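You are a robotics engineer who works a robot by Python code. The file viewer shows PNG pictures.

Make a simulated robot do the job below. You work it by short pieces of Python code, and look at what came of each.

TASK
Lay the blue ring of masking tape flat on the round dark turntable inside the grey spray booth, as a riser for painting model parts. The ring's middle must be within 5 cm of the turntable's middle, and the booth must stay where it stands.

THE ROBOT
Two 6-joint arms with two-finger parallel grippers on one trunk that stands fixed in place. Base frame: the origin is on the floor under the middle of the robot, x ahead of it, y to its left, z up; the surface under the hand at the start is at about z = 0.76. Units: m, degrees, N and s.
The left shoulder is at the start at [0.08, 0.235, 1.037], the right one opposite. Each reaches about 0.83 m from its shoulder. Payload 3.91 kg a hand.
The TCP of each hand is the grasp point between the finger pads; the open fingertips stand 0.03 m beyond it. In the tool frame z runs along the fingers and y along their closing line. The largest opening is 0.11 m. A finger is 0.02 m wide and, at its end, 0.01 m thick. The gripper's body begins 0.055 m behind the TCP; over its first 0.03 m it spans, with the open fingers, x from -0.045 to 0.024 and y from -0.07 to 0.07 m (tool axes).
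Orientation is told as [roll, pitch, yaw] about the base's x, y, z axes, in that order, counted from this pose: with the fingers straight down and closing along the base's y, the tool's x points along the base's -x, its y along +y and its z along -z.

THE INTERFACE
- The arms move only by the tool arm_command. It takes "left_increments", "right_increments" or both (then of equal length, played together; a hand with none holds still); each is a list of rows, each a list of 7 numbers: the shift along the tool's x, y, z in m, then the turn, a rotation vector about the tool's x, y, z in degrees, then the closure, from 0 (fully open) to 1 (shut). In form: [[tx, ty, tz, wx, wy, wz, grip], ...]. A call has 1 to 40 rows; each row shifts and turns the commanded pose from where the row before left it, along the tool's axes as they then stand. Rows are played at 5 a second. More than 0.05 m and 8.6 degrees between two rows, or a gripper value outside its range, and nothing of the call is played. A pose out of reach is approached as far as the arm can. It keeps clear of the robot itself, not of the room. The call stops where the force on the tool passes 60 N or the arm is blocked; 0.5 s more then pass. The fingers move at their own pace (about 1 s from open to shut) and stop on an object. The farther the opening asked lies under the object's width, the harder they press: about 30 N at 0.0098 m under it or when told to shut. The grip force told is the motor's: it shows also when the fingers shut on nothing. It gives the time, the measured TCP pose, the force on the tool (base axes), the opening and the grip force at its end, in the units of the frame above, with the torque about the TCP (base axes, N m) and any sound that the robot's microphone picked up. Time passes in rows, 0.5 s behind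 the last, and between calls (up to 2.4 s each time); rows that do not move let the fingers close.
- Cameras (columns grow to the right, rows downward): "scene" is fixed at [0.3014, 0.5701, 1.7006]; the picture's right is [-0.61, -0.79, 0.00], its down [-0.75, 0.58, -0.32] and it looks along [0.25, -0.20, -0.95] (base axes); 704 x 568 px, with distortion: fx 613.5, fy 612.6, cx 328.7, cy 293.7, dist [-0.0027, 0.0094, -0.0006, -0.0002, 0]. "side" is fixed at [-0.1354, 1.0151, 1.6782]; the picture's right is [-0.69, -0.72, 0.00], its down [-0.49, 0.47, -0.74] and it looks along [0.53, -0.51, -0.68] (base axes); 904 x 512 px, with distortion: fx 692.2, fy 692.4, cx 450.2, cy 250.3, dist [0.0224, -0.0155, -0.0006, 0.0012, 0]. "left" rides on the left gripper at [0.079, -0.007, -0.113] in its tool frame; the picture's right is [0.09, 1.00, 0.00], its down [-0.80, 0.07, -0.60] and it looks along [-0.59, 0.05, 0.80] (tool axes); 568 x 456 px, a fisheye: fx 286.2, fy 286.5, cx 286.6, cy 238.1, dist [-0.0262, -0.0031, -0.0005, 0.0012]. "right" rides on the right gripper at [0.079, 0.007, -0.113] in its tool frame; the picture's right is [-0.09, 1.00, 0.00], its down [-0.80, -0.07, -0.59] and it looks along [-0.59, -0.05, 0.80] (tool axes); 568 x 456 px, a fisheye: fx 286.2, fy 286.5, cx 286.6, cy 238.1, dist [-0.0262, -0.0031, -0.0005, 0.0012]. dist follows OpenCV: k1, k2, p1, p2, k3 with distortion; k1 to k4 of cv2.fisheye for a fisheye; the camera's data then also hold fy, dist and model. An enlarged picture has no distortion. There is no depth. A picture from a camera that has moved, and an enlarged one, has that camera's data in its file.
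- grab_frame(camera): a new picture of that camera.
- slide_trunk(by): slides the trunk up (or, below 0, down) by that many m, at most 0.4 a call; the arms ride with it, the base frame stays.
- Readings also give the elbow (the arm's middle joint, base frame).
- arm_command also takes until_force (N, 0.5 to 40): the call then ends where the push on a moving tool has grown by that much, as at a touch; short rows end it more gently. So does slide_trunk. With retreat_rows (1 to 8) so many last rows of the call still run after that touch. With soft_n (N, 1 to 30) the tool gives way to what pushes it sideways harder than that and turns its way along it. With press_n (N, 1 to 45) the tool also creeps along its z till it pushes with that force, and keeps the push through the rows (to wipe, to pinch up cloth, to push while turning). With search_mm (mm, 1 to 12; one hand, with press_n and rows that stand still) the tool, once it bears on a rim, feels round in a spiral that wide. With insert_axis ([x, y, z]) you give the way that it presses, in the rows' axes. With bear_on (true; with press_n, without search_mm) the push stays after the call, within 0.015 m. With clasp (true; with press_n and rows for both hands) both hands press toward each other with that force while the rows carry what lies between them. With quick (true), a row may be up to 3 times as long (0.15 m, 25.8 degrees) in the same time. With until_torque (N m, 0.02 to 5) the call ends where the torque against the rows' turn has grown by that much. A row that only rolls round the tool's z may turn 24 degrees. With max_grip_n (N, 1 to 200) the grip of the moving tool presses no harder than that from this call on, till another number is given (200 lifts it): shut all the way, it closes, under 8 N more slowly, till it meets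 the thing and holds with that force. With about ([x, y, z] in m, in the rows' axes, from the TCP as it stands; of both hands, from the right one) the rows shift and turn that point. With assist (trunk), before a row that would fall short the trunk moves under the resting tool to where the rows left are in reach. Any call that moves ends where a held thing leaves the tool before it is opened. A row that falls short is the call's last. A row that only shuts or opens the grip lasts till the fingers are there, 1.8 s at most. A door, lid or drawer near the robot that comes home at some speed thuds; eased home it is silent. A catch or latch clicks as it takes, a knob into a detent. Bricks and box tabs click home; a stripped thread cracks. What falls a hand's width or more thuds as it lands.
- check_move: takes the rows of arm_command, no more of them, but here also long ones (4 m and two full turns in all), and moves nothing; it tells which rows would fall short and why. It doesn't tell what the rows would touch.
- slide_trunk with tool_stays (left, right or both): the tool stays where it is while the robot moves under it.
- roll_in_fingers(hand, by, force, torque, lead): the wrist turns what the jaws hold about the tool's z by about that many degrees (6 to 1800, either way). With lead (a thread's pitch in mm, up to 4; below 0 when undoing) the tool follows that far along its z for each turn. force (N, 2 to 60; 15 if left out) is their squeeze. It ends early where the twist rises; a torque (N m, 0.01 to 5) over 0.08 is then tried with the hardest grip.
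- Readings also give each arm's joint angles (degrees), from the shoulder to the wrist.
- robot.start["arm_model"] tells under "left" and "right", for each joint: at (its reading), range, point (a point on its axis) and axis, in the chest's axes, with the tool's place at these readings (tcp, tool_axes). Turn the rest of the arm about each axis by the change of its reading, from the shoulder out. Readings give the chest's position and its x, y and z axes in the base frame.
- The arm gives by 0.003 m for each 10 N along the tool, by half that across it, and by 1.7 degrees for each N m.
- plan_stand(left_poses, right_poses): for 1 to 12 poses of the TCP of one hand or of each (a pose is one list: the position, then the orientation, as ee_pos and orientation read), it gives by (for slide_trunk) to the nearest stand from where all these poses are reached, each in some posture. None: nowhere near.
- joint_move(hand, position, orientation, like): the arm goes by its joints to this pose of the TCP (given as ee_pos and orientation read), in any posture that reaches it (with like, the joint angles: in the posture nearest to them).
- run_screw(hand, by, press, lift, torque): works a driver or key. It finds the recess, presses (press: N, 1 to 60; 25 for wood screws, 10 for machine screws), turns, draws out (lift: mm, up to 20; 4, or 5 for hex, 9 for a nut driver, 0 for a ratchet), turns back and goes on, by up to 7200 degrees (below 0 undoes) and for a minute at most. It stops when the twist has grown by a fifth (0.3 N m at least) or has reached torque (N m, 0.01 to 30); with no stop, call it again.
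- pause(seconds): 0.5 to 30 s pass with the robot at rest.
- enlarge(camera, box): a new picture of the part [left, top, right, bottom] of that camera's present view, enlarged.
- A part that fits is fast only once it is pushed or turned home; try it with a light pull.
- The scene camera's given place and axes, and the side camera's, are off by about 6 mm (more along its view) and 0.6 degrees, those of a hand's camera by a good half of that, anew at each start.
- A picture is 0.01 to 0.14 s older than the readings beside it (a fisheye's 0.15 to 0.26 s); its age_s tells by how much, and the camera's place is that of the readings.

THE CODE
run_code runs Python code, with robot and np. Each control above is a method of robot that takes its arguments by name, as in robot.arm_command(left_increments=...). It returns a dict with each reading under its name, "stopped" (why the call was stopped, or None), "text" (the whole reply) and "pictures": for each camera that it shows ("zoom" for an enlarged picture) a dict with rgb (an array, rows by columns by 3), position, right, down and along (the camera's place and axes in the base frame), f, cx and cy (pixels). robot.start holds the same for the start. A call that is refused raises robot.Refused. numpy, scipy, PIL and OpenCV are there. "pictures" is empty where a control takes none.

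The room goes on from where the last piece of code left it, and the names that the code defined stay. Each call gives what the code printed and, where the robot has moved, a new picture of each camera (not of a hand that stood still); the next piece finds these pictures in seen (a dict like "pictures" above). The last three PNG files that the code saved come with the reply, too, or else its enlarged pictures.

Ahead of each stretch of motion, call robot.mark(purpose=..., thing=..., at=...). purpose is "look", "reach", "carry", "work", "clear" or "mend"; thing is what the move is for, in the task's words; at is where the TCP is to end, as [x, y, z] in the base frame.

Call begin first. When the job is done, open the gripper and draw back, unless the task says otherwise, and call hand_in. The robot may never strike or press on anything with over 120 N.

Request:
begin()

```text
The code runs in /workdir/runs/start0.
clock: 0.0
left_ee_pos: [0.3642, 0.4074, 0.9834]
left_orientation: [0.0, 0.1, -0.1]
left_contact_force: [0.0, -1.0, 1.0]
left_ft_torque: [0.02, -0.02, 0.0]
left_gripper_width: 0.11
left_gripper_force: 0.0
left_joint angles: [-0.3, 129.8, 0.0, 120.4, 125.4, -70.7, 24.3]
left_elbow: [0.102, 0.5046, 1.2577]
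right_ee_pos: [0.6017, 0.1154, 1.0781]
right_orientation: [-0.1, 0.1, 0.0]
right_contact_force: [0.3, -0.8, 0.5]
right_ft_torque: [0.0, 0.01, -0.03]
right_gripper_width: 0.1101
right_gripper_force: 0.1
right_joint angles: [115.6, -11.4, 0.0, 8.5, 26.1, -113.2, 36.4]
right_elbow: [0.3703, -0.0429, 1.1719]
trunk travel left (down, up): [-0.532, 0.408]
chest position: [0.0045, 0.0035, 1.036]
chest axes: [[1.0, 0.0, -0.0038], [0.0, 1.0, -0.0027], [0.0038, 0.0027, 1.0]]
at 0 s; pictures: scene, right, left, side
```

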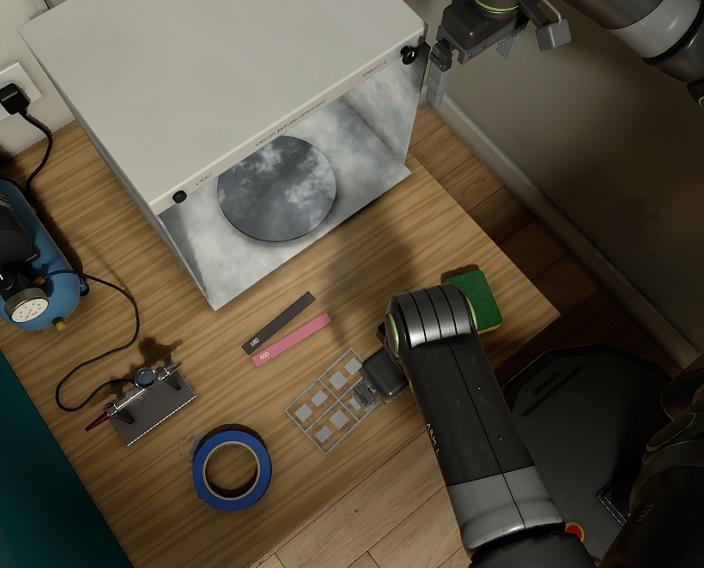

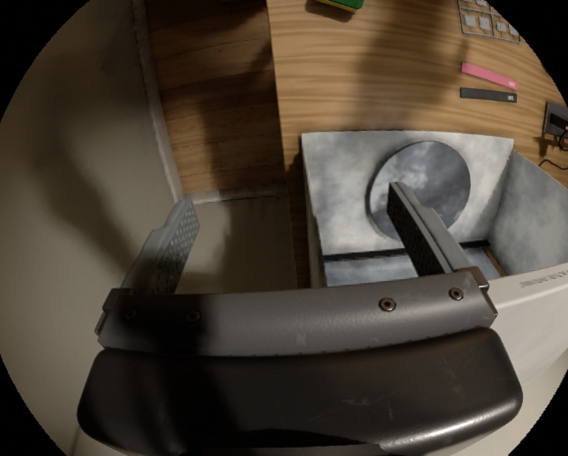

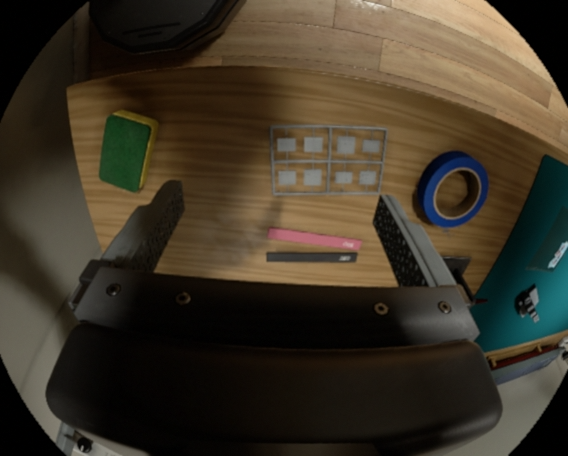

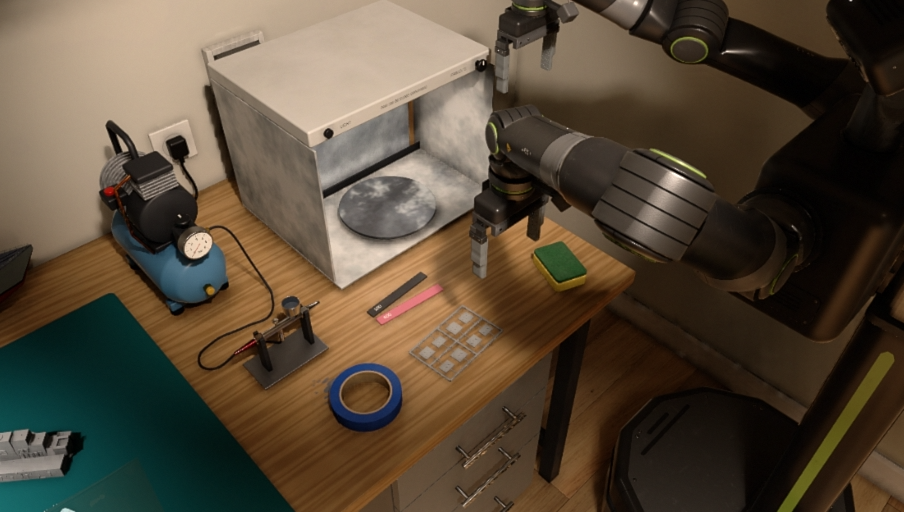

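```python
import cv2, json
from PIL import Image
s=robot.start
print(s.keys())
print(json.dumps(s['arm_model'],default=lambda o:np.array(o).tolist()))
for k,p in s['pictures'].items():
    print(k,{a:(b if a!='rgb' else b.shape) for a,b in p.items()})
z1=robot.enlarge(camera='scene',box=[172,405,292,525])
z2=robot.enlarge(camera='side',box=[310,345,420,445])
z3=robot.enlarge(camera='side',box=[190,0,530,300])
for i,z in enumerate([z1,z2,z3]):
    p=z['pictures']['zoom'];print({a:(b if a!='rgb' else b.shape) for a,b in p.items()})
    Image.fromarray(p['rgb']).save(f'z{i}.png')
```

```text
dict_keys(['stopped', 'text', 'clock', 'left_ee_pos', 'left_orientation', 'left_contact_force', 'left_ft_torque', 'left_gripper_width', 'left_gripper_force', 'left_joint angles', 'left_elbow', 'right_ee_pos', 'right_orientation', 'right_contact_force', 'right_ft_torque', 'right_gripper_width', 'right_gripper_force', 'right_joint angles', 'right_elbow', 'trunk travel left (down, up)', 'chest position', 'chest axes', 'pictures', 'arm_model'])
{"left": {"at": [-0.31, 129.77, 0.0, 120.39, 125.37, -70.74, 24.29], "range": [[-66.0, 170.0], [-23.0, 147.0], [0.0, 0.0], [2.0, 144.0], [-164.0, 164.0], [-115.0, 115.0], [-172.0, 172.0]], "point": [[0.0761, 0.1622, 0.0009], [0.076, 0.2322, 0.0011], [0.0759, 0.3127, 0.0685], [0.0959, 0.5007, 0.2257], [0.1861, 0.478, 0.2065], [0.3562, 0.4017, 0.1423], [0.3566, 0.402, 0.0873]], "axis": [[0.001, -0.9682, -0.25], [1.0, 0.0013, -0.0014], [0.0, 0.0, 0.0], [-0.0019, 0.6418, -0.7669], [-0.8627, 0.3868, 0.3259], [-0.4113, -0.9115, -0.007], [-0.0067, -0.0046, 1.0]], "slides": [false, false, false, false, false, false, false], "tcp": [0.3575, 0.4026, -0.0477], "tool_axes": [[-1.0, 0.0001, -0.0067], [0.0001, 1.0, 0.0046], [0.0067, 0.0046, -1.0]]}, "right": {"at":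 [115.62, -11.4, 0.0, 8.51, 26.15, -113.19, 36.37], "range": [[-66.0, 170.0], [-23.0, 147.0], [0.0, 0.0], [2.0, 144.0], [-164.0, 164.0], [-115.0, 115.0], [-172.0, 172.0]], "point": [[0.0761, -0.1678, 0.0], [0.0916, -0.2317, 0.024], [0.1768, -0.1775, 0.0528], [0.3668, -0.0466, 0.1375], [0.4463, 0.001, 0.1582], [0.5918, 0.1081, 0.2372], [0.5921, 0.1083, 0.1822]], "axis": [[-0.0009, -0.9696, 0.2448], [0.4358, -0.2207, -0.8726], [0.0, 0.0, 0.0], [0.3899, -0.8275, 0.404], [0.7378, 0.5432, 0.4006], [0.5928, -0.8054, 0.0003], [0.0062, 0.0042, -1.0]], "slides": [false, false, false, false, false, false, false], "tcp": [0.593, 0.1089, 0.0472], "tool_axes": [[-1.0, 0.0003, -0.0062], [0.0003, 1.0, 0.0042], [0.0062, 0.0042, -1.0]]}}
scene {'position': array([0.3014, 0.5701, 1.7006]), 'right': array([-0.6128, -0.7903,  0.    ]), 'down': array([-0.7492,  0.5809, -0.3183]), 'along': array([ 0.2515, -0.195 , -0.948 ]), 'f': 613.5, 'cx': 328.7, 'cy': 293.7, 'fy': 612.6, 'dist': array([-0.0027,  0.0094, -0.0006, -0.0002,  0.    ]), 'model': 'radial', 'age_s': 0.034, 'rgb': (568, 704, 3)}
right {'position': array([0.5229, 0.1211, 1.1917]), 'right': array([ 8.89e-02,  9.96e-01, -7.00e-04]), 'down': array([ 0.8013, -0.0711,  0.594 ]), 'along': array([ 0.5916, -0.0533, -0.8045]), 'f': 286.2, 'cx': 286.6, 'cy': 238.1, 'fy': 286.5, 'dist': array([-0.0262, -0.0031, -0.0005,  0.0012]), 'model': 'fisheye', 'age_s': 0.213, 'rgb': (456, 568, 3)}
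left {'position': array([0.2875, 0.4029, 1.0962]), 'right': array([-0.0882,  0.9961,  0.    ]), 'down': array([0.8012, 0.0709, 0.5941]), 'along': array([ 0.5919,  0.0524, -0.8044]), 'f': 286.2, 'cx': 286.6, 'cy': 238.1, 'fy': 286.5, 'dist': array([-0.0262, -0.0031, -0.0005,  0.0012]), 'model': 'fisheye', 'age_s': 0.234, 'rgb': (456, 568, 3)}
side {'position': array([-0.1354,  1.0151,  1.6782]), 'right': array([-0.6893, -0.7245,  0.    ]), 'down': array([-0.4896,  0.4657, -0.7372]), 'along': array([ 0.5341, -0.5081, -0.6757]), 'f': 692.2, 'cx': 450.2, 'cy': 250.3, 'fy': 692.4, 'dist': array([ 0.0224, -0.0155, -0.0006,  0.0012,  0.    ]), 'model': 'radial', 'age_s': 0.032, 'rgb': (512, 904, 3)}
{'position': array([0.3014, 0.5701, 1.7006]), 'right': array([-0.6128, -0.7903,  0.    ]), 'down': array([-0.7492,  0.5809, -0.3183]), 'along': array([ 0.2515, -0.195 , -0.948 ]), 'f': 2903.9, 'cx': 809.7, 'cy': -527.9, 'age_s': 0.034, 'rgb': (570, 704, 3)}
{'position': array([-0.1354,  1.0151,  1.6782]), 'right': array([-0.6893, -0.7245,  0.    ]), 'down': array([-0.4896,  0.4657, -0.7372]), 'along': array([ 0.5341, -0.5081, -0.6757]), 'f': 3557.0, 'cx': 889.7, 'cy': -486.5, 'age_s': 0.032, 'rgb': (513, 904, 3)}
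{'position': array([-0.1354,  1.0151,  1.6782]), 'right': array([-0.6893, -0.7245,  0.    ]), 'down': array([-0.4896,  0.4657, -0.7372]), 'along': array([ 0.5341, -0.5081, -0.6757]), 'f': 1187.0, 'cx': 606.3, 'cy': 427.6, 'age_s': 0.032, 'rgb': (513, 904, 3)}
at 0 s; pictures: z0.png, z1.png, z2.png
```

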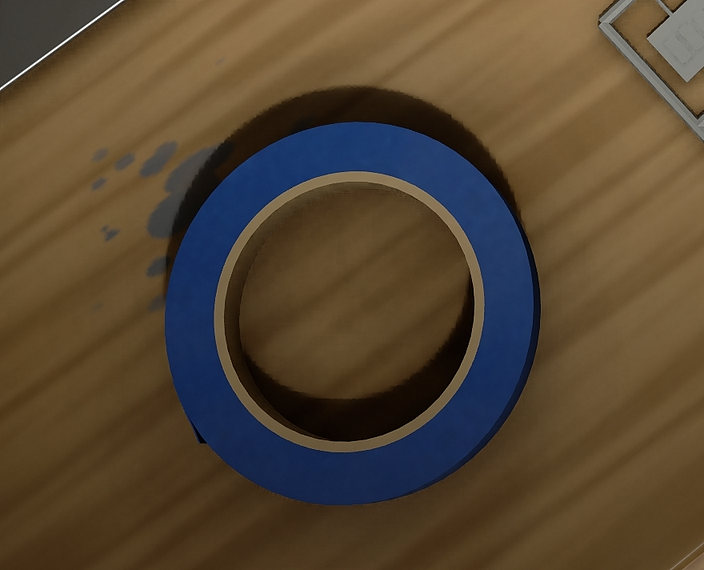

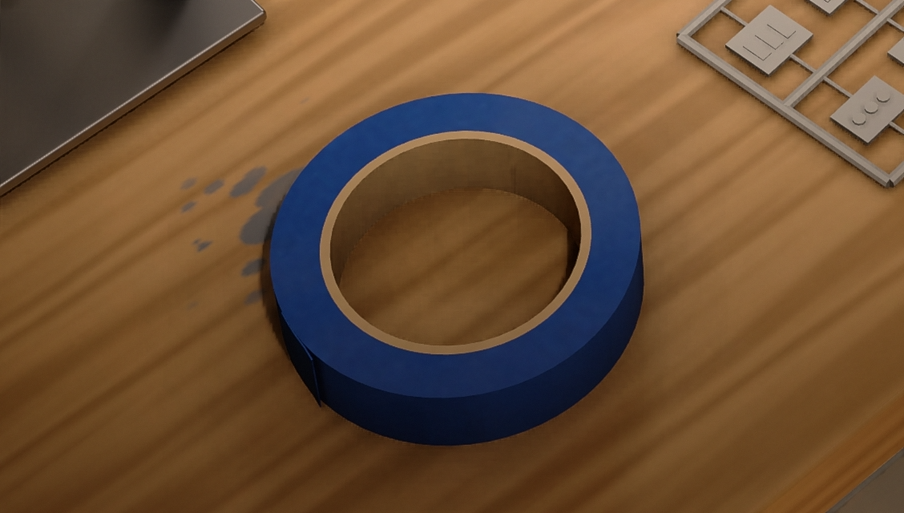

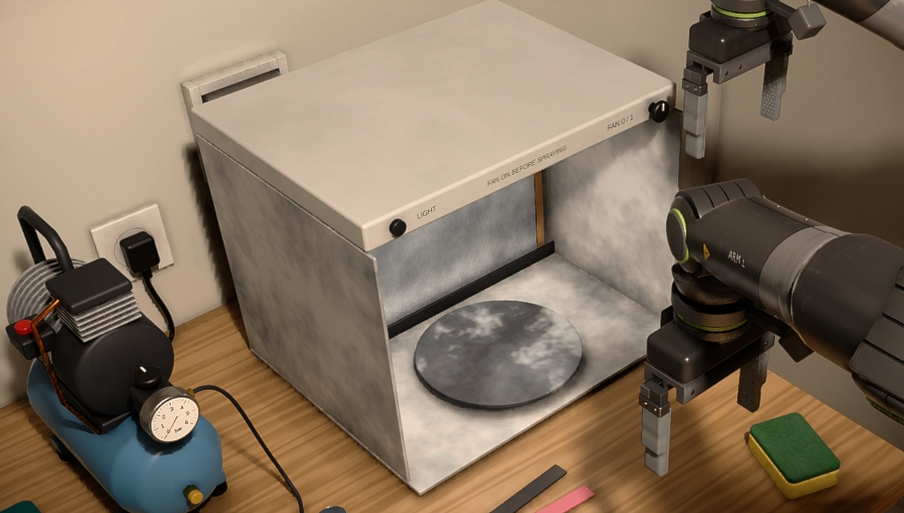

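```python
P0=s['pictures']
def ray(p,uv):
    uv=np.array(uv,float).reshape(-1,1,2)
    K=np.array([[p['f'],0,p['cx']],[0,p.get('fy',p['f']),p['cy']],[0,0,1]])
    m=p.get('model')
    if m=='fisheye': n=cv2.fisheye.undistortPoints(uv,K,np.array(p['dist']))
    elif m=='radial': n=cv2.undistortPoints(uv,K,np.array(p['dist']))
    else: n=cv2.undistortPoints(uv,K,None)
    n=n.reshape(-1,2)
    d=n[:,:1]*p['right']+n[:,1:]*p['down']+p['along']
    return d/np.linalg.norm(d,axis=1,keepdims=True)
def proj(p,X):
    X=np.array(X,float).reshape(-1,3)-p['position']
    c=np.stack([X@p['right'],X@p['down'],X@p['along']],1)
    K=np.array([[p['f'],0,p['cx']],[0,p.get('fy',p['f']),p['cy']],[0,0,1]])
    m=p.get('model')
    if m=='fisheye': u,_=cv2.fisheye.projectPoints(c.reshape(-1,1,3),np.zeros(3),np.zeros(3),K,np.array(p['dist']))
    else: u,_=cv2.projectPoints(c.reshape(-1,1,3),np.zeros(3),np.zeros(3),K,np.array(p['dist']) if m=='radial' else None)
    return u.reshape(-1,2)
def onz(p,uv,z):
    d=ray(p,uv);t=(z-p['position'][2])/d[:,2]
    return p['position']+d*t[:,None]
def tri(*obs):
    A=np.zeros((3,3));b=np.zeros(3)
    L=[]
    for p,uv in obs:
        d=ray(p,uv)[0];M=np.eye(3)-np.outer(d,d);A+=M;b+=M@p['position'];L.append((M,p['position']))
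    X=np.linalg.solve(A,b)
    return X.round(4),[round(np.linalg.norm(M@(X-o)),4) for M,o in L]
Z1,Z2,Z3=[z['pictures']['zoom'] for z in (z1,z2,z3)]
Z4=robot.enlarge(camera='scene',box=[130,10,450,320])['pictures']['zoom']
Z5=robot.enlarge(camera='side',box=[300,130,500,300])['pictures']['zoom']
Z6=robot.enlarge(camera='right',box=[280,100,568,330])['pictures']['zoom']
for i,p in enumerate([Z4,Z5,Z6]): Image.fromarray(p['rgb']).save(f'z{i}.png')
print(tri((Z1,[349.5,311]),(Z2,[455.5,240]),(P0['left'],[457,192])))
```

```text
(array([0.4224, 0.6592, 0.7777]), [np.float64(0.0042), np.float64(0.0067), np.float64(0.0027)])
at 0 s; pictures: z0.png, z1.png, z2.png
```

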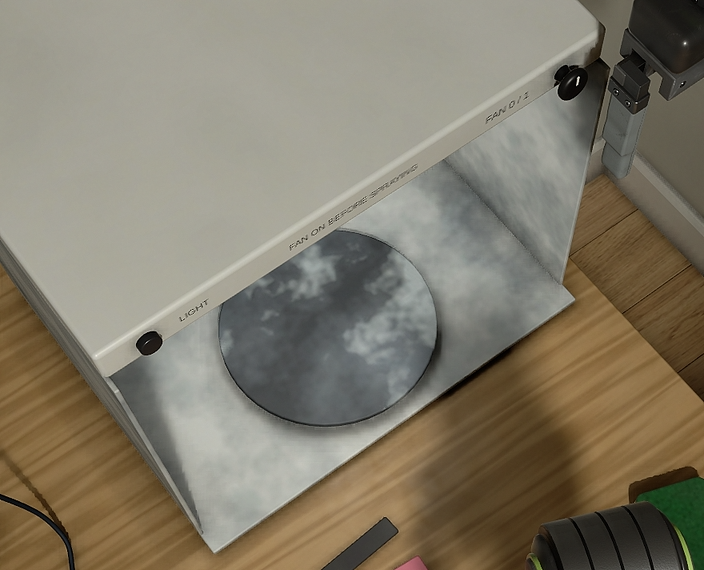

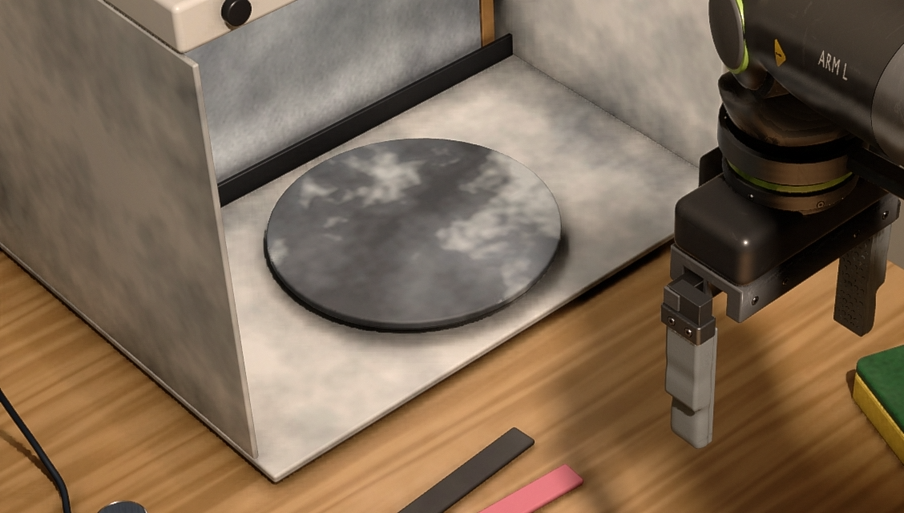

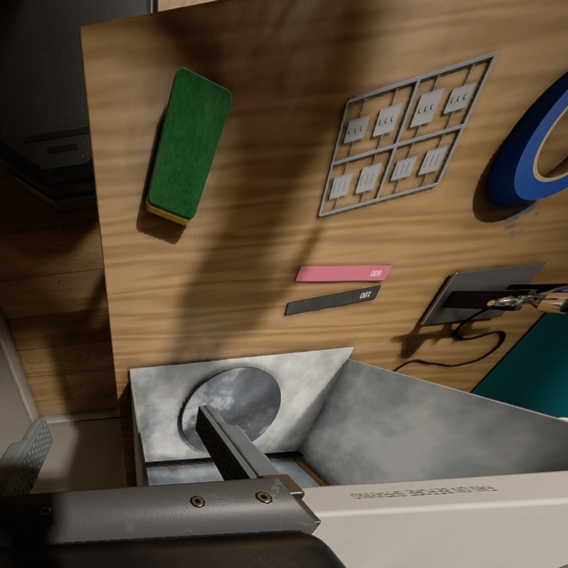

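```python
Z7=robot.enlarge(camera='scene',box=[200,275,420,465])['pictures']['zoom']
Z8=robot.enlarge(camera='side',box=[320,255,520,390])['pictures']['zoom']
Z9=robot.enlarge(camera='left',box=[250,100,500,280])['pictures']['zoom']
for i,p in enumerate([Z7,Z8,Z9]): Image.fromarray(p['rgb']).save(f'z{i}.png')
for p in (Z6,Z9): print({a:(b if a!='rgb' else b.shape) for a,b in p.items()})
```

```text
{'position': array([0.5229, 0.1211, 1.1917]), 'right': array([ 8.89e-02,  9.96e-01, -7.00e-04]), 'down': array([ 0.8013, -0.0711,  0.594 ]), 'along': array([ 0.5916, -0.0533, -0.8045]), 'f': 209.6, 'cx': 118.3, 'cy': 449.3, 'age_s': 0.213, 'rgb': (568, 568, 3)}
{'position': array([0.2875, 0.4029, 1.0962]), 'right': array([-0.0882,  0.9961,  0.    ]), 'down': array([0.8012, 0.0709, 0.5941]), 'along': array([ 0.5919,  0.0524, -0.8044]), 'f': 465.8, 'cx': 65.4, 'cy': 402.5, 'age_s': 0.234, 'rgb': (568, 568, 3)}
at 0 s; pictures: z0.png, z1.png, z2.png
```

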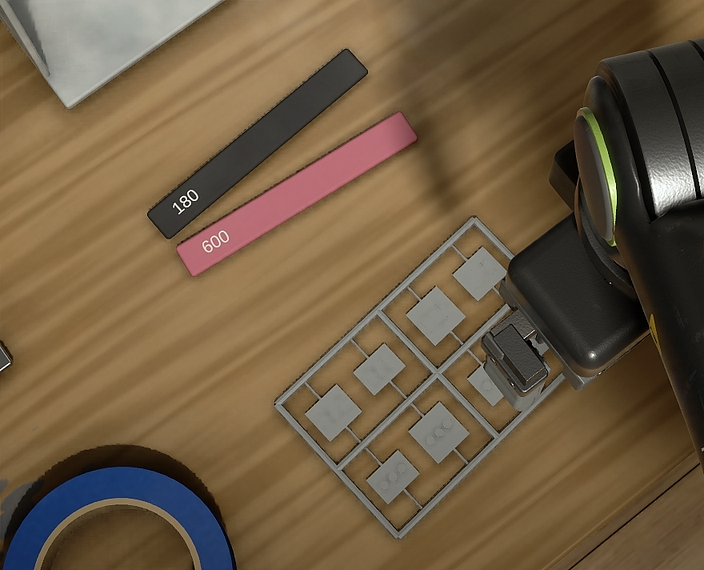

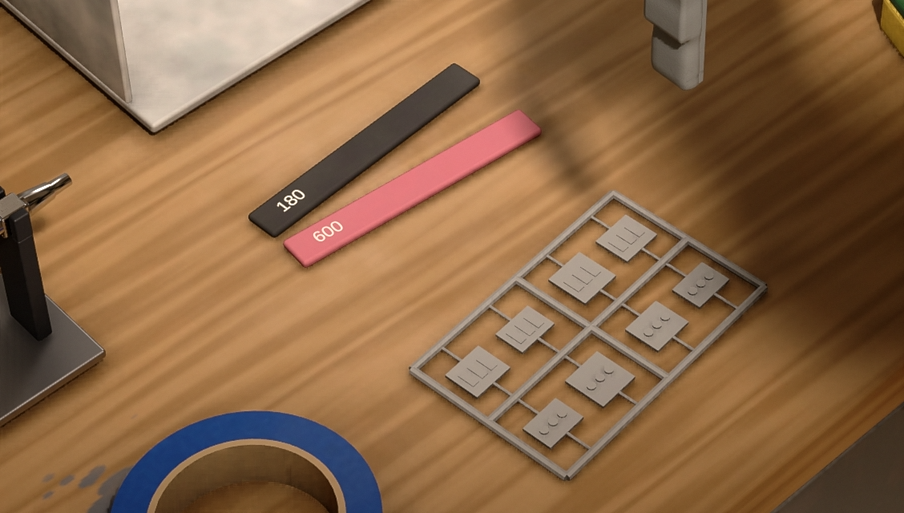

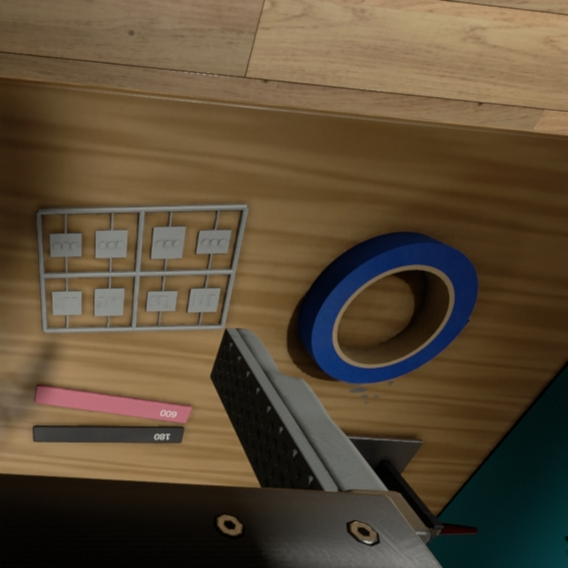

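```python
from scipy.optimize import least_squares
from scipy.spatial.transform import Rotation as Rot
obs={
'A':[('scene',Z7,(278,404)),('side',Z8,(413,371)),('left',Z9,(223,326)),('right',Z6,(437,186))],
'B':[('scene',Z7,(399,536)),('side',Z8,(567,476)),('left',Z9,(245,207)),('right',Z6,(494,55))],
'C':[('scene',Z7,(474,219)),('side',Z8,(613,194)),('left',Z9,(45,330)),('right',Z6,(320,215))],
'D':[('side',Z8,(764,288)),('left',Z9,(39,211)),('right',Z6,(348,101))],
'E':[('scene',Z7,(357,60)),('side',Z8,(467,72)),('left',Z9,(33.5,434)),('right',Z6,(286,309))],
'F':[('scene',Z7,(157.5,226.5)),('side',Z8,(260,225)),('left',Z9,(183,435)),('right',Z6,(380,293))],
'G':[('scene',Z7,(409.5,124.5)),('side',Z8,(531,120)),('left',Z9,(36,395)),('right',Z6,(297,274))],
'H':[('scene',Z7,(185,262)),('side',Z8,(294,254)),('left',Z9,(190,414)),('right',Z6,(390,272))],
'I':[('scene',Z7,(69,106)),('side',Z8,(153,130)),('right',Z6,(353,347))],
'J':[('scene',Z4,(575,298)),('right',Z6,(130,369))],
'K':[('scene',P0['scene'],(560,315)),('side',P0['side'],(634,272)),('right',Z6,(81,28)),('left',P0['left'],(67,88))],
'L':[('scene',Z4,(97,358)),('side',Z3,(362,228))],
'M':[('scene',Z4,(150,344)),('side',Z3,(398,228))],
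'N':[('scene',Z4,(573,83)),('side',Z3,(660,111))],
'O':[('scene',P0['scene'],(19,29)),('side',Z3,(191,110))],
'R':[('scene',Z1,(349.5,311)),('side',Z2,(455.5,240)),('left',Z9,(393,318))],
}
cams=['scene','side','left','right']
def corr(p,c):
    q=dict(p);R=Rot.from_rotvec(c[3:]).as_matrix()
    q['position']=p['position']+c[:3]
    for k in('right','down','along'): q[k]=R@p[k]
    return q
names=list(obs)
X0=np.array([tri(*[(p,uv) for _,p,uv in obs[n]])[0] for n in names])
def res(v):
    C=v[:24].reshape(4,6);X=v[24:].reshape(-1,3);r=[]
    for n,x in zip(names,X):
        for c,p,uv in obs[n]:
            sg=max(1.0,p['f']/1500)
            r+=list((proj(corr(p,C[cams.index(c)]),x)[0]-uv)/sg)
    for i in range(4):
        k=1 if i<2 else .55
        r+=list(C[i,:3]/(.004*k))+list(C[i,3:]/np.radians(.4*k))
    return np.array(r)
sol=least_squares(res,np.r_[np.zeros(24),X0.ravel()],x_scale=.01)
C=dict(zip(cams,sol.x[:24].reshape(4,6)))
print(sol.cost)
for c in cams: print(c,C[c][:3].round(4),np.degrees(C[c][3:]).round(2))
for n,x,x0 in zip(names,sol.x[24:].reshape(-1,3),X0): print(n,x.round(4),x0)
def fitc(lst,x0):
    def r(v):
        o=[]
        for c,p,uv in lst:
            Q=onz(corr(p,C[c]),uv,v[2]); o+=list(np.hypot(Q[:,0]-v[0],Q[:,1]-v[1])-v[3])
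        return np.array(o)
    so=least_squares(r,x0);return so.x.round(4),np.abs(so.fun).max().round(4)
print('ring outer top',fitc([('scene',Z1,[(165,320),(355,122),(534,305),(345,505),(220,182)]),('side',Z2,[(271,255),(470,93),(641,235),(445,398)])],[.42,.66,.78,.06]))
print('ring inner top',fitc([('scene',Z1,[(224,315),(352,182),(474,308),(346,441)]),('side',Z2,[(330,248),(465,138),(581,236),(447,346)])],[.42,.66,.78,.06]))
print('turntable',fitc([('scene',Z4,[(219,325),(330,425),(437,330),(345,231),(250,395),(400,253)]),('side',Z5,[(267,235),(415,138),(561,222),(410,323)]),('right',Z6,[(250,367),(282,398),(181,425)])],[.75,.33,.78,.1]))
for z in(.755,.76,.765): print(z,onz(corr(Z2,C['side']),[(446,445),(475,187)],z))
```

```text
13.19204751376718
scene [0.0001 0.0018 0.0047] [-0.24 -0.09  0.42]
side [-0.0006 -0.0037 -0.002 ] [-0.37  0.09 -0.15]
left [-0.0003  0.0006  0.0004] [ 0.22 -0.02 -0.17]
right [ 0.0005  0.     -0.0012] [-0.12  0.02 -0.04]
A [0.4458 0.5423 0.7658] [0.4468 0.5466 0.7625]
B [0.3569 0.5323 0.7657] [0.3573 0.5362 0.762 ]
C [0.4606 0.4036 0.7667] [0.4612 0.4069 0.7634]
D [0.3715 0.3941 0.766 ] [0.3731 0.3975 0.7623]
E [0.5683 0.3993 0.7671] [0.5695 0.4024 0.7635]
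F [0.5578 0.5378 0.7683] [0.5595 0.5419 0.765 ]
G [0.5226 0.399  0.7674] [0.5236 0.4021 0.7637]
H [0.5331 0.5376 0.7685] [0.5344 0.5416 0.7648]
I [0.6388 0.5381 0.7721] [0.6397 0.5436 0.7691]
J [0.6396 0.132  0.777 ] [0.6376 0.1326 0.7716]
K [0.3015 0.1018 0.7625] [0.3015 0.106  0.7621]
L [0.671  0.5377 1.0885] [0.6755 0.5401 1.0825]
M [0.6654 0.5053 1.0773] [0.6691 0.5075 1.0715]
N [0.6573 0.17   1.0785] [0.6537 0.1776 1.0786]
O [0.9753 0.5385 1.0895] [0.9887 0.5383 1.0781]
R [0.4187 0.6551 0.7889] [0.4219 0.6599 0.7809]
ring outer top (array([0.4191, 0.6549, 0.7891, 0.0559]), np.float64(0.0004))
ring inner top (array([0.419 , 0.6551, 0.7895, 0.0379]), np.float64(0.0003))
turntable (array([0.749 , 0.3351, 0.7928, 0.0994]), np.float64(0.0015))
0.755 [[0.38412052 0.68993716 0.755     ]
 [0.45223896 0.62412082 0.755     ]]
0.76 [[0.38129766 0.69168181 0.76      ]
 [0.44904639 0.62622269 0.76      ]]
0.765 [[0.37847481 0.69342645 0.765     ]
 [0.44585382 0.62832456 0.765     ]]
at 0 s; pictures: none, as the robot has not moved
```

```python
R0=np.diag([-1.,1,-1])
def RM(o): return Rot.from_euler('xyz',o,degrees=True).as_matrix()@R0
am=s['arm_model']['left']
cp=np.array(s['chest position']);ca=np.array(s['chest axes']).T
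def fk(q):
    R=np.eye(3);t=np.zeros(3);pts=[]
    for i in range(7):
        a=np.array(am['axis'][i]);p=np.array(am['point'][i]);pts.append(R@p+t)
        Ri=Rot.from_rotvec(a*np.radians(q[i]-am['at'][i])).as_matrix()
        t=R@(p-Ri@p)+t;R=R@Ri
    return cp+ca@(R@am['tcp']+t),ca@R@np.array(am['tool_axes']).T,cp+np.array(pts)@ca.T
def ik(p,R,q0):
    def r(q):
        a,b,_=fk(q);return np.r_[a-p,.2*Rot.from_matrix(b@R.T).as_rotvec(),q[2]]
    so=least_squares(r,q0);return so.x,so.cost
def rows(p0,Rs,poses):
    out=[];p=np.array(p0,float);R=Rs
    for pn,Rn,g in poses:
        out.append([*map(float,R.T@(pn-p)),*map(float,Rot.from_matrix(R.T@Rn).as_rotvec(degrees=True)),float(g)]);p=np.array(pn);R=Rn
    return out
from scipy.special import comb
def bez(ctrl,n,ramp=.25):
    ctrl=np.array(ctrl,float);k=len(ctrl)-1;t=np.linspace(0,1,800)
    B=np.stack([comb(k,i)*t**i*(1-t)**(k-i) for i in range(k+1)],1)@ctrl
    L=np.r_[0,np.cumsum(np.linalg.norm(np.diff(B,axis=0),axis=1))];L/=L[-1]
    m=(np.arange(n)+.5)/n;v=np.minimum(1,np.minimum(m,1-m)/ramp);u=np.cumsum(v)/v.sum()
    return np.stack([np.interp(u,L,B[:,j]) for j in range(3)],1),u
def sl(Ra,Rb,u): return Ra@Rot.from_rotvec(Rot.from_matrix(Ra.T@Rb).as_rotvec()*u).as_matrix()
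print('airbrush tip',tri((corr(P0['scene'],C['scene']),(182,364)),(corr(P0['side'],C['side']),(319,303))))
print('wall top front',tri((corr(Z4,C['scene']),(116,392)),(corr(Z3,C['side']),(375,257))))
print('roof under front',tri((corr(Z4,C['scene']),(106,377)),(corr(Z3,C['side']),(365,251))))
Rg=RM([0,-40,0]);pg=np.array([.4085,.610,.798]);pre=pg+[-.008,0,.06]
p0=np.array(s['left_ee_pos']);Rs=RM(s['left_orientation'])
Pa,u=bez([p0,[.385,.58,.96],pre+[0,0,.04],pre],12)
app=[(p,sl(Rs,Rg,x),.5*x) for p,x in zip(Pa,u)]
pp=np.array([.7385,.290,.827])
Pc,u=bez([pg,pg+[0,0,.1],[.41,.55,.88],[.44,.27,.865],[.56,.29,.86],pp+[0,0,.028]],20)
allp=app+[(pg,Rg,.5)]+[(p,Rg,1) for p in Pc]+[(pp,Rg,1)]
q=np.array(am['at'])
for p,R,g in allp:
    q,c=ik(p,R,q);pts=fk(q)[2];print(p.round(3),q.round(0),'elb',pts[3].round(2),'wr',pts[5].round(3),'%.0e'%c)
print(robot.check_move(left_increments=rows(p0,Rs,allp))['text'])
```

```text
airbrush tip (array([0.5747, 0.6232, 0.8463]), [np.float64(0.0001), np.float64(0.0001)])
wall top front (array([0.6568, 0.539 , 1.0655]), [np.float64(0.0004), np.float64(0.0004)])
roof under front (array([0.6706, 0.5391, 1.0649]), [np.float64(0.0006), np.float64(0.0006)])
[0.365 0.412 0.983] [ -0. 128.  -0. 120. 124. -71.  24.] elb [0.1  0.51 1.25] wr [0.363 0.412 1.173] 5e-16
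[0.367 0.426 0.981] [  6. 118.  -0. 120. 116. -80.  28.] elb [0.09 0.55 1.2 ] wr [0.357 0.426 1.17 ] 9e-13
[0.37  0.45  0.976] [ 13. 107.  -0. 118. 108. -90.  29.] elb [0.1  0.57 1.14] wr [0.361 0.443 1.166] 6e-05
[0.373 0.478 0.97 ] [ 10. 107.  -0. 113. 105. -87.  25.] elb [0.1  0.57 1.14] wr [0.371 0.465 1.16 ] 4e-04
[0.378 0.505 0.962] [  7. 107.   0. 109. 104. -84.  20.] elb [0.1  0.57 1.14] wr [0.38  0.49  1.151] 8e-04
[0.382 0.532 0.951] [  3. 107.   0. 104. 103. -79.  15.] elb [0.1  0.57 1.14] wr [0.387 0.519 1.138] 1e-03
[0.387 0.557 0.938] [ -2. 107.  -0.  98. 104. -73.   8.] elb [0.1  0.57 1.14] wr [0.39  0.552 1.121] 2e-03
[0.392 0.58  0.921] [ -8. 107.   0.  93. 107. -64.   1.] elb [0.1  0.57 1.14] wr [0.388 0.585 1.096] 2e-03
[0.396 0.598 0.899] [-16. 107.   0.  89. 114. -53.  -8.] elb [0.1  0.57 1.13] wr [0.378 0.615 1.062] 2e-03
[0.4   0.608 0.877] [-24. 107.   0.  88. 121. -41. -17.] elb [0.1  0.57 1.13] wr [0.363 0.632 1.025] 2e-03
[0.4   0.61  0.863] [-30. 107.  -0.  88. 128. -32. -24.] elb [0.1  0.57 1.13] wr [0.35  0.636 0.999] 2e-03
[0.4   0.61  0.858] [-32. 107.   0.  88. 131. -29. -27.] elb [0.1  0.57 1.13] wr [0.344 0.637 0.99 ] 2e-03
[0.408 0.61  0.798] [-44. 107.   0.  95. 143.  -9. -40.] elb [0.1  0.57 1.13] wr [0.305 0.617 0.93 ] 3e-04
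[0.409 0.61  0.802] [-43. 107.   0.  95. 141. -10. -38.] elb [0.1  0.57 1.13] wr [0.308 0.618 0.933] 3e-04
[0.409 0.609 0.813] [-41. 107.  -0.  94. 137. -13. -33.] elb [0.1  0.57 1.13] wr [0.315 0.62  0.942] 6e-04
[0.409 0.605 0.832] [-37. 107.   0.  93. 128. -18. -24.] elb [0.1  0.57 1.13] wr [0.33  0.619 0.96 ] 1e-03
[0.41  0.589 0.853] [-30. 107.   0.  96. 112. -25.  -7.] elb [0.1  0.57 1.13] wr [0.349 0.599 0.985] 2e-03
[0.414 0.558 0.866] [-24. 107.   0. 105.  89. -31.  19.] elb [0.1  0.57 1.13] wr [0.359 0.548 1.003] 2e-03
[0.422 0.52  0.872] [-21. 107.   0. 115.  72. -36.  40.] elb [0.1  0.57 1.13] wr [0.352 0.497 1.01 ] 1e-03
[0.431 0.483 0.873] [-19. 107.   0. 122.  62. -38.  51.] elb [0.1  0.57 1.13] wr [0.341 0.462 1.013] 5e-04
[0.444 0.447 0.873] [-17. 107.  -0. 127.  57. -38.  58.] elb [0.1  0.57 1.13] wr [0.33  0.439 1.016] 5e-05
[0.459 0.411 0.871] [-32. 132.   0. 128.  26. -23. 105.] elb [0.17 0.51 1.24] wr [0.337 0.412 1.016] 4e-17
[0.479 0.379 0.869] [-39. 149.  -0. 128.  -2. -23. 147.] elb [0.24 0.43 1.28] wr [0.357 0.379 1.014] 1e-14
[0.504 0.349 0.866] [-42. 163.  -0. 125. -14. -25. 171.] elb [0.29 0.36 1.29] wr [0.381 0.349 1.012] 3e-12
[0.533 0.325 0.864] [-45. 173.  -0. 121. -22. -24. 188.] elb [0.31 0.3  1.28] wr [0.411 0.325 1.009] 1e-15
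[0.567 0.307 0.862] [-47. 180.  -0. 114. -28. -22. 201.] elb [0.33 0.27 1.27] wr [0.445 0.307 1.007] 7e-18
[0.604 0.297 0.86 ] [-50. 184.  -0. 106. -37. -18. 215.] elb [0.35 0.24 1.26] wr [0.482 0.297 1.005] 8e-18
[0.642 0.292 0.858] [-54. 186.  -0.  96. -51. -15. 232.] elb [0.36 0.23 1.24] wr [0.52  0.292 1.004] 1e-15
[0.677 0.29  0.857] [-57. 188.  -0.  87. -72. -12. 254.] elb [0.37 0.23 1.22] wr [0.555 0.29  1.002] 2e-13
[0.704 0.29  0.856] [-61. 188.   0.  79. -93. -12. 276.] elb [0.38 0.23 1.2 ] wr [0.582 0.29  1.002] 8e-15
[0.723 0.29  0.855] [ -63.  189.    0.   73. -109.  -13.  293.] elb [0.39 0.23 1.19] wr [0.601 0.29  1.001] 3e-18
[0.735 0.29  0.855] [ -65.  189.   -0.   69. -117.  -14.  302.] elb [0.39 0.23 1.18] wr [0.613 0.29  1.001] 6e-20
[0.738 0.29  0.855] [ -66.  189.   -0.   67. -120.  -14.  305.] elb [0.39 0.23 1.18] wr [0.616 0.29  1.001] 3e-15
[0.738 0.29  0.827] [ -69.  190.    0.   66. -111.  -13.  297.] elb [0.4  0.23 1.16] wr [0.616 0.29  0.973] 3e-22
left hand would fall short: row 3, 4, 5, 6, 7, 8, 9, 10, 11, 12, 13, 14, 15, 16, 17, 18, 19, 20, 21, 22, 23, 24, 25, 26, 27, 28, 29, 30, 31, 32, 33, 34 (row 3: the arm can't take that pose from this posture; short by 0.019 m and 3.0 degrees; another posture of the arm reaches the last pose; with assist the robot looks for a place from which the rows are in reach)
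at 0 s; pictures: scene, side
```

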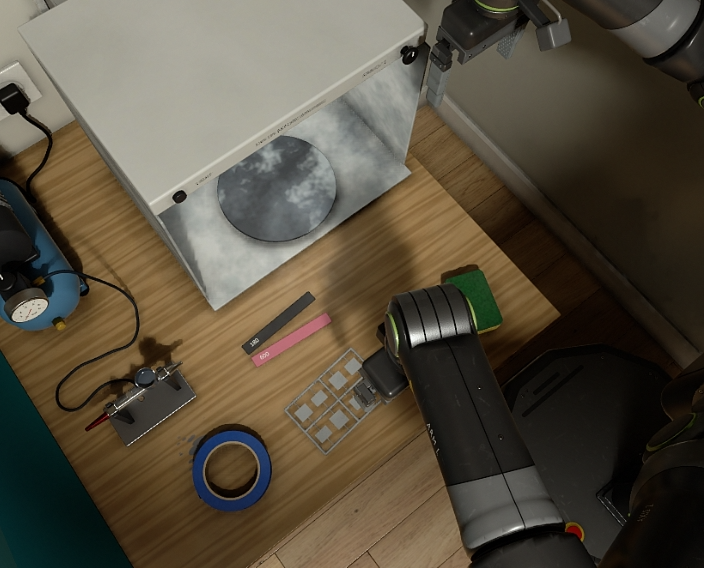

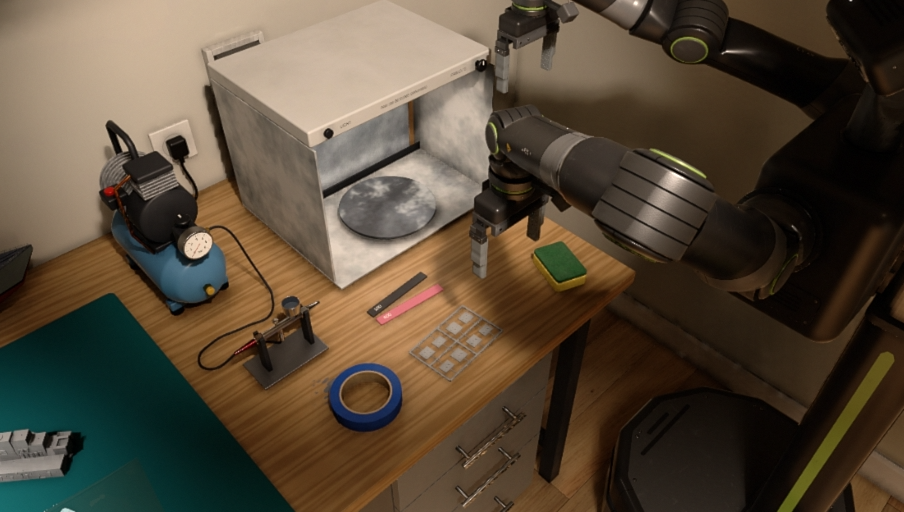

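```python
rng=np.array(am['range']);idx=[0,1,3,4,5,6]
AX=np.array(am['axis']);PT=np.array(am['point']);AT=np.array(am['at']);TC=np.array(am['tcp']);TA=np.array(am['tool_axes']).T
KX=[np.array([[0,-a[2],a[1]],[a[2],0,-a[0]],[-a[1],a[0],0]])/max(1e-9,np.linalg.norm(a)) for a in AX]
def fk(q,h=0):
    R=np.eye(3);t=np.zeros(3);pts=[]
    for i in range(7):
        p=PT[i];pts.append(R@p+t);a=np.radians(q[i]-AT[i]);K=KX[i]
        Ri=np.eye(3)+np.sin(a)*K+(1-np.cos(a))*K@K
        t=R@(p-Ri@p)+t;R=R@Ri
    c=cp+[0,0,h]
    return c+ca@(R@TC+t),ca@R@TA,c+np.array(pts)@ca.T
def ik(p,R,q0,h=0):
    def r(q):
        a,b,_=fk(q,h);return np.r_[a-p,.15*(b-R).ravel(),q[2]]
    so=least_squares(r,q0,method='lm');return so.x,so.cost
rs=np.random.RandomState(0)
def allik(p,R,h,n=14):
    out=[]
    for _ in range(n):
        q,c=ik(p,R,rs.uniform(rng[:,0],rng[:,1]),h);q=(q+180)%360-180
        if c<1e-7 and all(q[idx]>rng[idx,0]) and all(q[idx]<rng[idx,1]) and not any(np.abs(q-o).max()<1 for o in out): out.append(q)
    return out
ringc=np.array([.419,.655,0]);ttc=np.array([.749,.335,0])
def tcp_for(c,yaw,side,z): return c+Rot.from_euler('z',yaw,degrees=True).apply([-.0105,side*.045,0])+[0,0,z]
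for h in (0,.1,.2,.3):
    for nm,c,z,yaws in (('grasp',ringc,.798,(0,25,50)),('place',ttc,.827,(-20,0,20))):
        for yaw in yaws:
            p=tcp_for(c,yaw,-1,z)
            for q in allik(p,RM([0,-40,yaw]),h):
                pts=fk(q,h)[2];print(h,nm,yaw,q.round(0),'elb',pts[3].round(2),'wr',pts[5].round(2))
```

```text
0 grasp 50 [-57. 136.   0. 103.  34. -28. 138.] elb [0.23 0.5  1.2 ] wr [0.37 0.52 0.94]
0 grasp 50 [ -6.  77.   0. 106.  39. -72.  71.] elb [0.08 0.58 0.96] wr [0.37 0.52 0.94]
0 grasp 50 [ -57.  136.    0.  103. -146.   28.  -42.] elb [0.23 0.5  1.2 ] wr [0.37 0.52 0.94]
0 grasp 50 [  -6.   77.    0.  106. -141.   72. -109.] elb [0.08 0.58 0.96] wr [0.37 0.52 0.94]
0 place -20 [  45.   25.    0.   76. -145.   82.  168.] elb [0.35 0.35 0.84] wr [0.61 0.34 0.97]
0 place -20 [ 45.  25.   0.  76.  35. -82. -12.] elb [0.35 0.35 0.84] wr [0.61 0.34 0.97]
0 place 0 [ 47.  19.   0.  76.  16. -83.   7.] elb [0.36 0.32 0.83] wr [0.62 0.29 0.97]
0 place 20 [ 51.  14.   0.  69.  -2. -84.  25.] elb [0.38 0.28 0.85] wr [0.64 0.25 0.97]
0.1 grasp 0 [-25.  76.   0.  93.  82. -27.  -7.] elb [0.02 0.57 1.06] wr [0.29 0.61 0.94]
0.1 grasp 25 [ -17.   69.    0.   99. -139.   44. -136.] elb [0.04 0.56 1.02] wr [0.32 0.56 0.94]
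0.1 grasp 25 [-17.  69.   0.  99.  41. -44.  44.] elb [0.04 0.56 1.02] wr [0.32 0.56 0.94]
0.1 grasp 50 [ -5.  59.   0.  98.  24. -68.  63.] elb [0.08 0.54 0.96] wr [0.37 0.52 0.94]
0.1 place -20 [  39.   21.    0.   68. -147.   70.  162.] elb [0.33 0.34 0.9 ] wr [0.61 0.34 0.97]
0.1 place -20 [ 39.  21.   0.  68.  33. -70. -18.] elb [0.33 0.34 0.9 ] wr [0.61 0.34 0.97]
0.1 place 0 [ 41.  16.   0.  68.  13. -69.   4.] elb [0.34 0.31 0.9 ] wr [0.62 0.29 0.97]
0.1 place 20 [ 46.  11.   0.  61.  -5. -70.  27.] elb [0.36 0.27 0.91] wr [0.64 0.25 0.97]
0.2 grasp 0 [-15.  58.   0.  79.  78. -32. -25.] elb [0.03 0.53 1.05] wr [0.29 0.61 0.94]
0.2 grasp 0 [ -15.   58.    0.   79. -102.   32.  155.] elb [0.03 0.53 1.05] wr [0.29 0.61 0.94]
0.2 grasp 25 [ -11.   52.    0.   86. -146.   40. -151.] elb [0.04 0.51 1.02] wr [0.32 0.56 0.94]
0.2 grasp 25 [-11.  52.   0.  86.  34. -39.  29.] elb [0.04 0.51 1.02] wr [0.32 0.56 0.94]
0.2 grasp 50 [ -3.  46.   0.  84.  13. -57.  57.] elb [0.08 0.49 0.99] wr [0.37 0.52 0.94]
0.2 place -20 [ 37.  18.   0.  53.  34. -54. -28.] elb [0.32 0.32 0.99] wr [0.61 0.34 0.97]
0.2 place -20 [  37.   18.    0.   53. -145.   54.  152.] elb [0.32 0.32 0.99] wr [0.61 0.34 0.97]
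0.2 place 0 [ 39.  13.   0.  53.  12. -51.   2.] elb [0.33 0.29 0.99] wr [0.62 0.29 0.97]
0.2 place 20 [ 44.   9.   0.  44.  -9. -51.  30.] elb [0.35 0.26 1.01] wr [0.64 0.25 0.97]
0.3 grasp 0 [ -6.  45.   0.  58.  87. -30. -52.] elb [0.07 0.48 1.09] wr [0.29 0.61 0.94]
0.3 grasp 0 [ -6.  45.   0.  58. -93.  30. 128.] elb [0.07 0.48 1.09] wr [0.29 0.61 0.94]
0.3 grasp 25 [  -5.   40.    0.   65. -145.   28. -167.] elb [0.07 0.46 1.07] wr [0.32 0.56 0.94]
0.3 grasp 25 [ -5.  40.   0.  65.  35. -28.  13.] elb [0.07 0.46 1.07] wr [0.32 0.56 0.94]
0.3 grasp 50 [  2.  36.   0.  64.   5. -41.  54.] elb [0.11 0.44 1.05] wr [0.37 0.52 0.94]
at 0 s; pictures: none, as the robot has not moved
```

```python
H=.17;YG=15
Rg=RM([0,-40,YG]);pg=tcp_for(ringc,YG,-1,.798);pre=pg+[-.012,-.003,.075]
Rp=RM([0,-40,0]);pp=tcp_for(ttc,0,-1,.827)
qpre,c=ik(pre,Rg,np.array([-12,60,0,85,50,-40,15.]),H);print(pg,pre,qpre.round(1),c)
for u in np.linspace(0,1,9):
    a,b,pts=fk(AT+(qpre-AT)*u,H);print(a.round(3),Rot.from_matrix(b@R0).as_euler('xyz',degrees=True).round(0),pts[3].round(2))
Pc,u=bez([pg,pg+[0,0,.1],[.42,.55,.88],[.45,.27,.865],[.56,.29,.86],pp+[0,0,.025]],20)
q=qpre
for p,R in [(pg,Rg)]+[(p,sl(Rg,Rp,min(1,x/.7))) for p,x in zip(Pc,u)]+[(pp,Rp)]:
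    q,c=ik(p,R,q,H);pts=fk(q,H)[2];print(p.round(3),q.round(0),'elb',pts[3].round(2),'wr',pts[5].round(3),'%.0e'%c)
print(robot.plan_stand(left_poses=[[*map(float,pre),0,-40,YG],[*map(float,pg),0,-40,YG],[*map(float,pp),0,-40,0]])['text'])
```

```text
[0.42050464 0.60881574 0.798     ] [0.40850464 0.60581574 0.873     ] [-24.8  76.    0.   99.9  50.4 -32.2  34.4] 4.220860233077953e-11
[0.362 0.406 1.156] [ 0. -0. -0.] [0.1  0.5  1.43]
[0.392 0.433 1.128] [-1. -7.  1.] [0.11 0.53 1.4 ]
[0.416 0.461 1.098] [ -1. -13.   3.] [0.11 0.55 1.36]
[0.435 0.489 1.065] [ -2. -19.   5.] [0.1  0.57 1.32]
[0.446 0.517 1.031] [ -2. -24.   8.] [0.09 0.58 1.28]
[0.449 0.544 0.994] [ -2. -29.  10.] [0.08 0.58 1.24]
[0.444 0.569 0.955] [ -2. -33.  12.] [0.07 0.59 1.2 ]
[0.43  0.59  0.915] [ -1. -37.  14.] [0.05 0.58 1.16]
[0.409 0.606 0.873] [ -0. -40.  15.] [0.02 0.57 1.13]
[0.421 0.609 0.798] [-16.  59.   0.  89.  49. -35.  17.] elb [0.03 0.54 1.03] wr [0.303 0.577 0.944] 4e-11
[0.421 0.609 0.802] [-16.  60.   0.  89.  49. -35.  17.] elb [0.03 0.54 1.04] wr [0.302 0.577 0.947] 4e-11
[0.421 0.608 0.813] [-17.  62.   0.  91.  50. -35.  18.] elb [0.03 0.54 1.05] wr [0.302 0.578 0.959] 4e-11
[0.421 0.604 0.832] [-18.  65.   0.  94.  51. -36.  21.] elb [0.03 0.55 1.06] wr [0.302 0.575 0.977] 4e-11
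[0.422 0.589 0.853] [-20.  69.   0.  99.  49. -37.  27.] elb [0.02 0.56 1.08] wr [0.303 0.562 0.998] 4e-11
[0.425 0.558 0.866] [-19.  69.   0. 105.  45. -40.  32.] elb [0.03 0.56 1.09] wr [0.306 0.534 1.012] 4e-11
[0.432 0.521 0.872] [-17.  65.   0. 110.  41. -47.  34.] elb [0.03 0.55 1.07] wr [0.312 0.5   1.017] 4e-11
[0.441 0.484 0.873] [-14.  59.   0. 114.  37. -54.  33.] elb [0.04 0.54 1.03] wr [0.32  0.466 1.019] 4e-11
[0.452 0.448 0.873] [ -9.  52.   0. 117.  33. -62.  30.] elb [0.05 0.51 0.99] wr [0.331 0.433 1.018] 4e-11
[0.467 0.413 0.871] [ -5.  44.   0. 118.  29. -69.  25.] elb [0.07 0.48 0.95] wr [0.345 0.401 1.016] 4e-11
[0.485 0.38  0.869] [ -1.  35.   0. 118.  25. -74.  20.] elb [0.1  0.44 0.92] wr [0.363 0.371 1.014] 4e-11
[0.508 0.35  0.866] [  4.  28.   0. 116.  20. -78.  16.] elb [0.12 0.4  0.9 ] wr [0.386 0.344 1.012] 4e-11
[0.537 0.325 0.863] [  8.  22.   0. 112.  17. -79.  11.] elb [0.15 0.37 0.89] wr [0.415 0.322 1.009] 4e-11
[0.57  0.308 0.861] [ 13.  18.   0. 106.  15. -78.   8.] elb [0.18 0.34 0.89] wr [0.448 0.308 1.006] 4e-11
[0.606 0.297 0.859] [ 19.  16.   0.  98.  13. -76.   7.] elb [0.22 0.33 0.89] wr [0.484 0.297 1.004] 4e-11
[0.644 0.292 0.856] [ 24.  15.   0.  90.  12. -73.   6.] elb [0.25 0.32 0.91] wr [0.522 0.292 1.002] 4e-11
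[0.678 0.29  0.855] [ 29.  15.   0.  81.  12. -70.   5.] elb [0.28 0.31 0.92] wr [0.556 0.29  1.   ] 4e-11
[0.704 0.29  0.854] [ 33.  14.   0.  74.  12. -66.   4.] elb [0.3  0.31 0.94] wr [0.582 0.29  0.999] 4e-11
[0.723 0.29  0.853] [ 36.  14.   0.  68.  12. -64.   4.] elb [0.32 0.3  0.95] wr [0.601 0.29  0.998] 4e-11
[0.735 0.29  0.852] [ 39.  14.   0.  64.  13. -62.   3.] elb [0.32 0.3  0.96] wr [0.613 0.29  0.998] 4e-11
[0.738 0.29  0.852] [ 39.  14.   0.  62.  13. -61.   3.] elb [0.33 0.3  0.96] wr [0.616 0.29  0.998] 4e-11
[0.738 0.29  0.827] [ 39.  14.   0.  58.  12. -57.   2.] elb [0.33 0.3  0.96] wr [0.616 0.29  0.973] 4e-11
by: 0.2
at 0 s; pictures: scene, side
```

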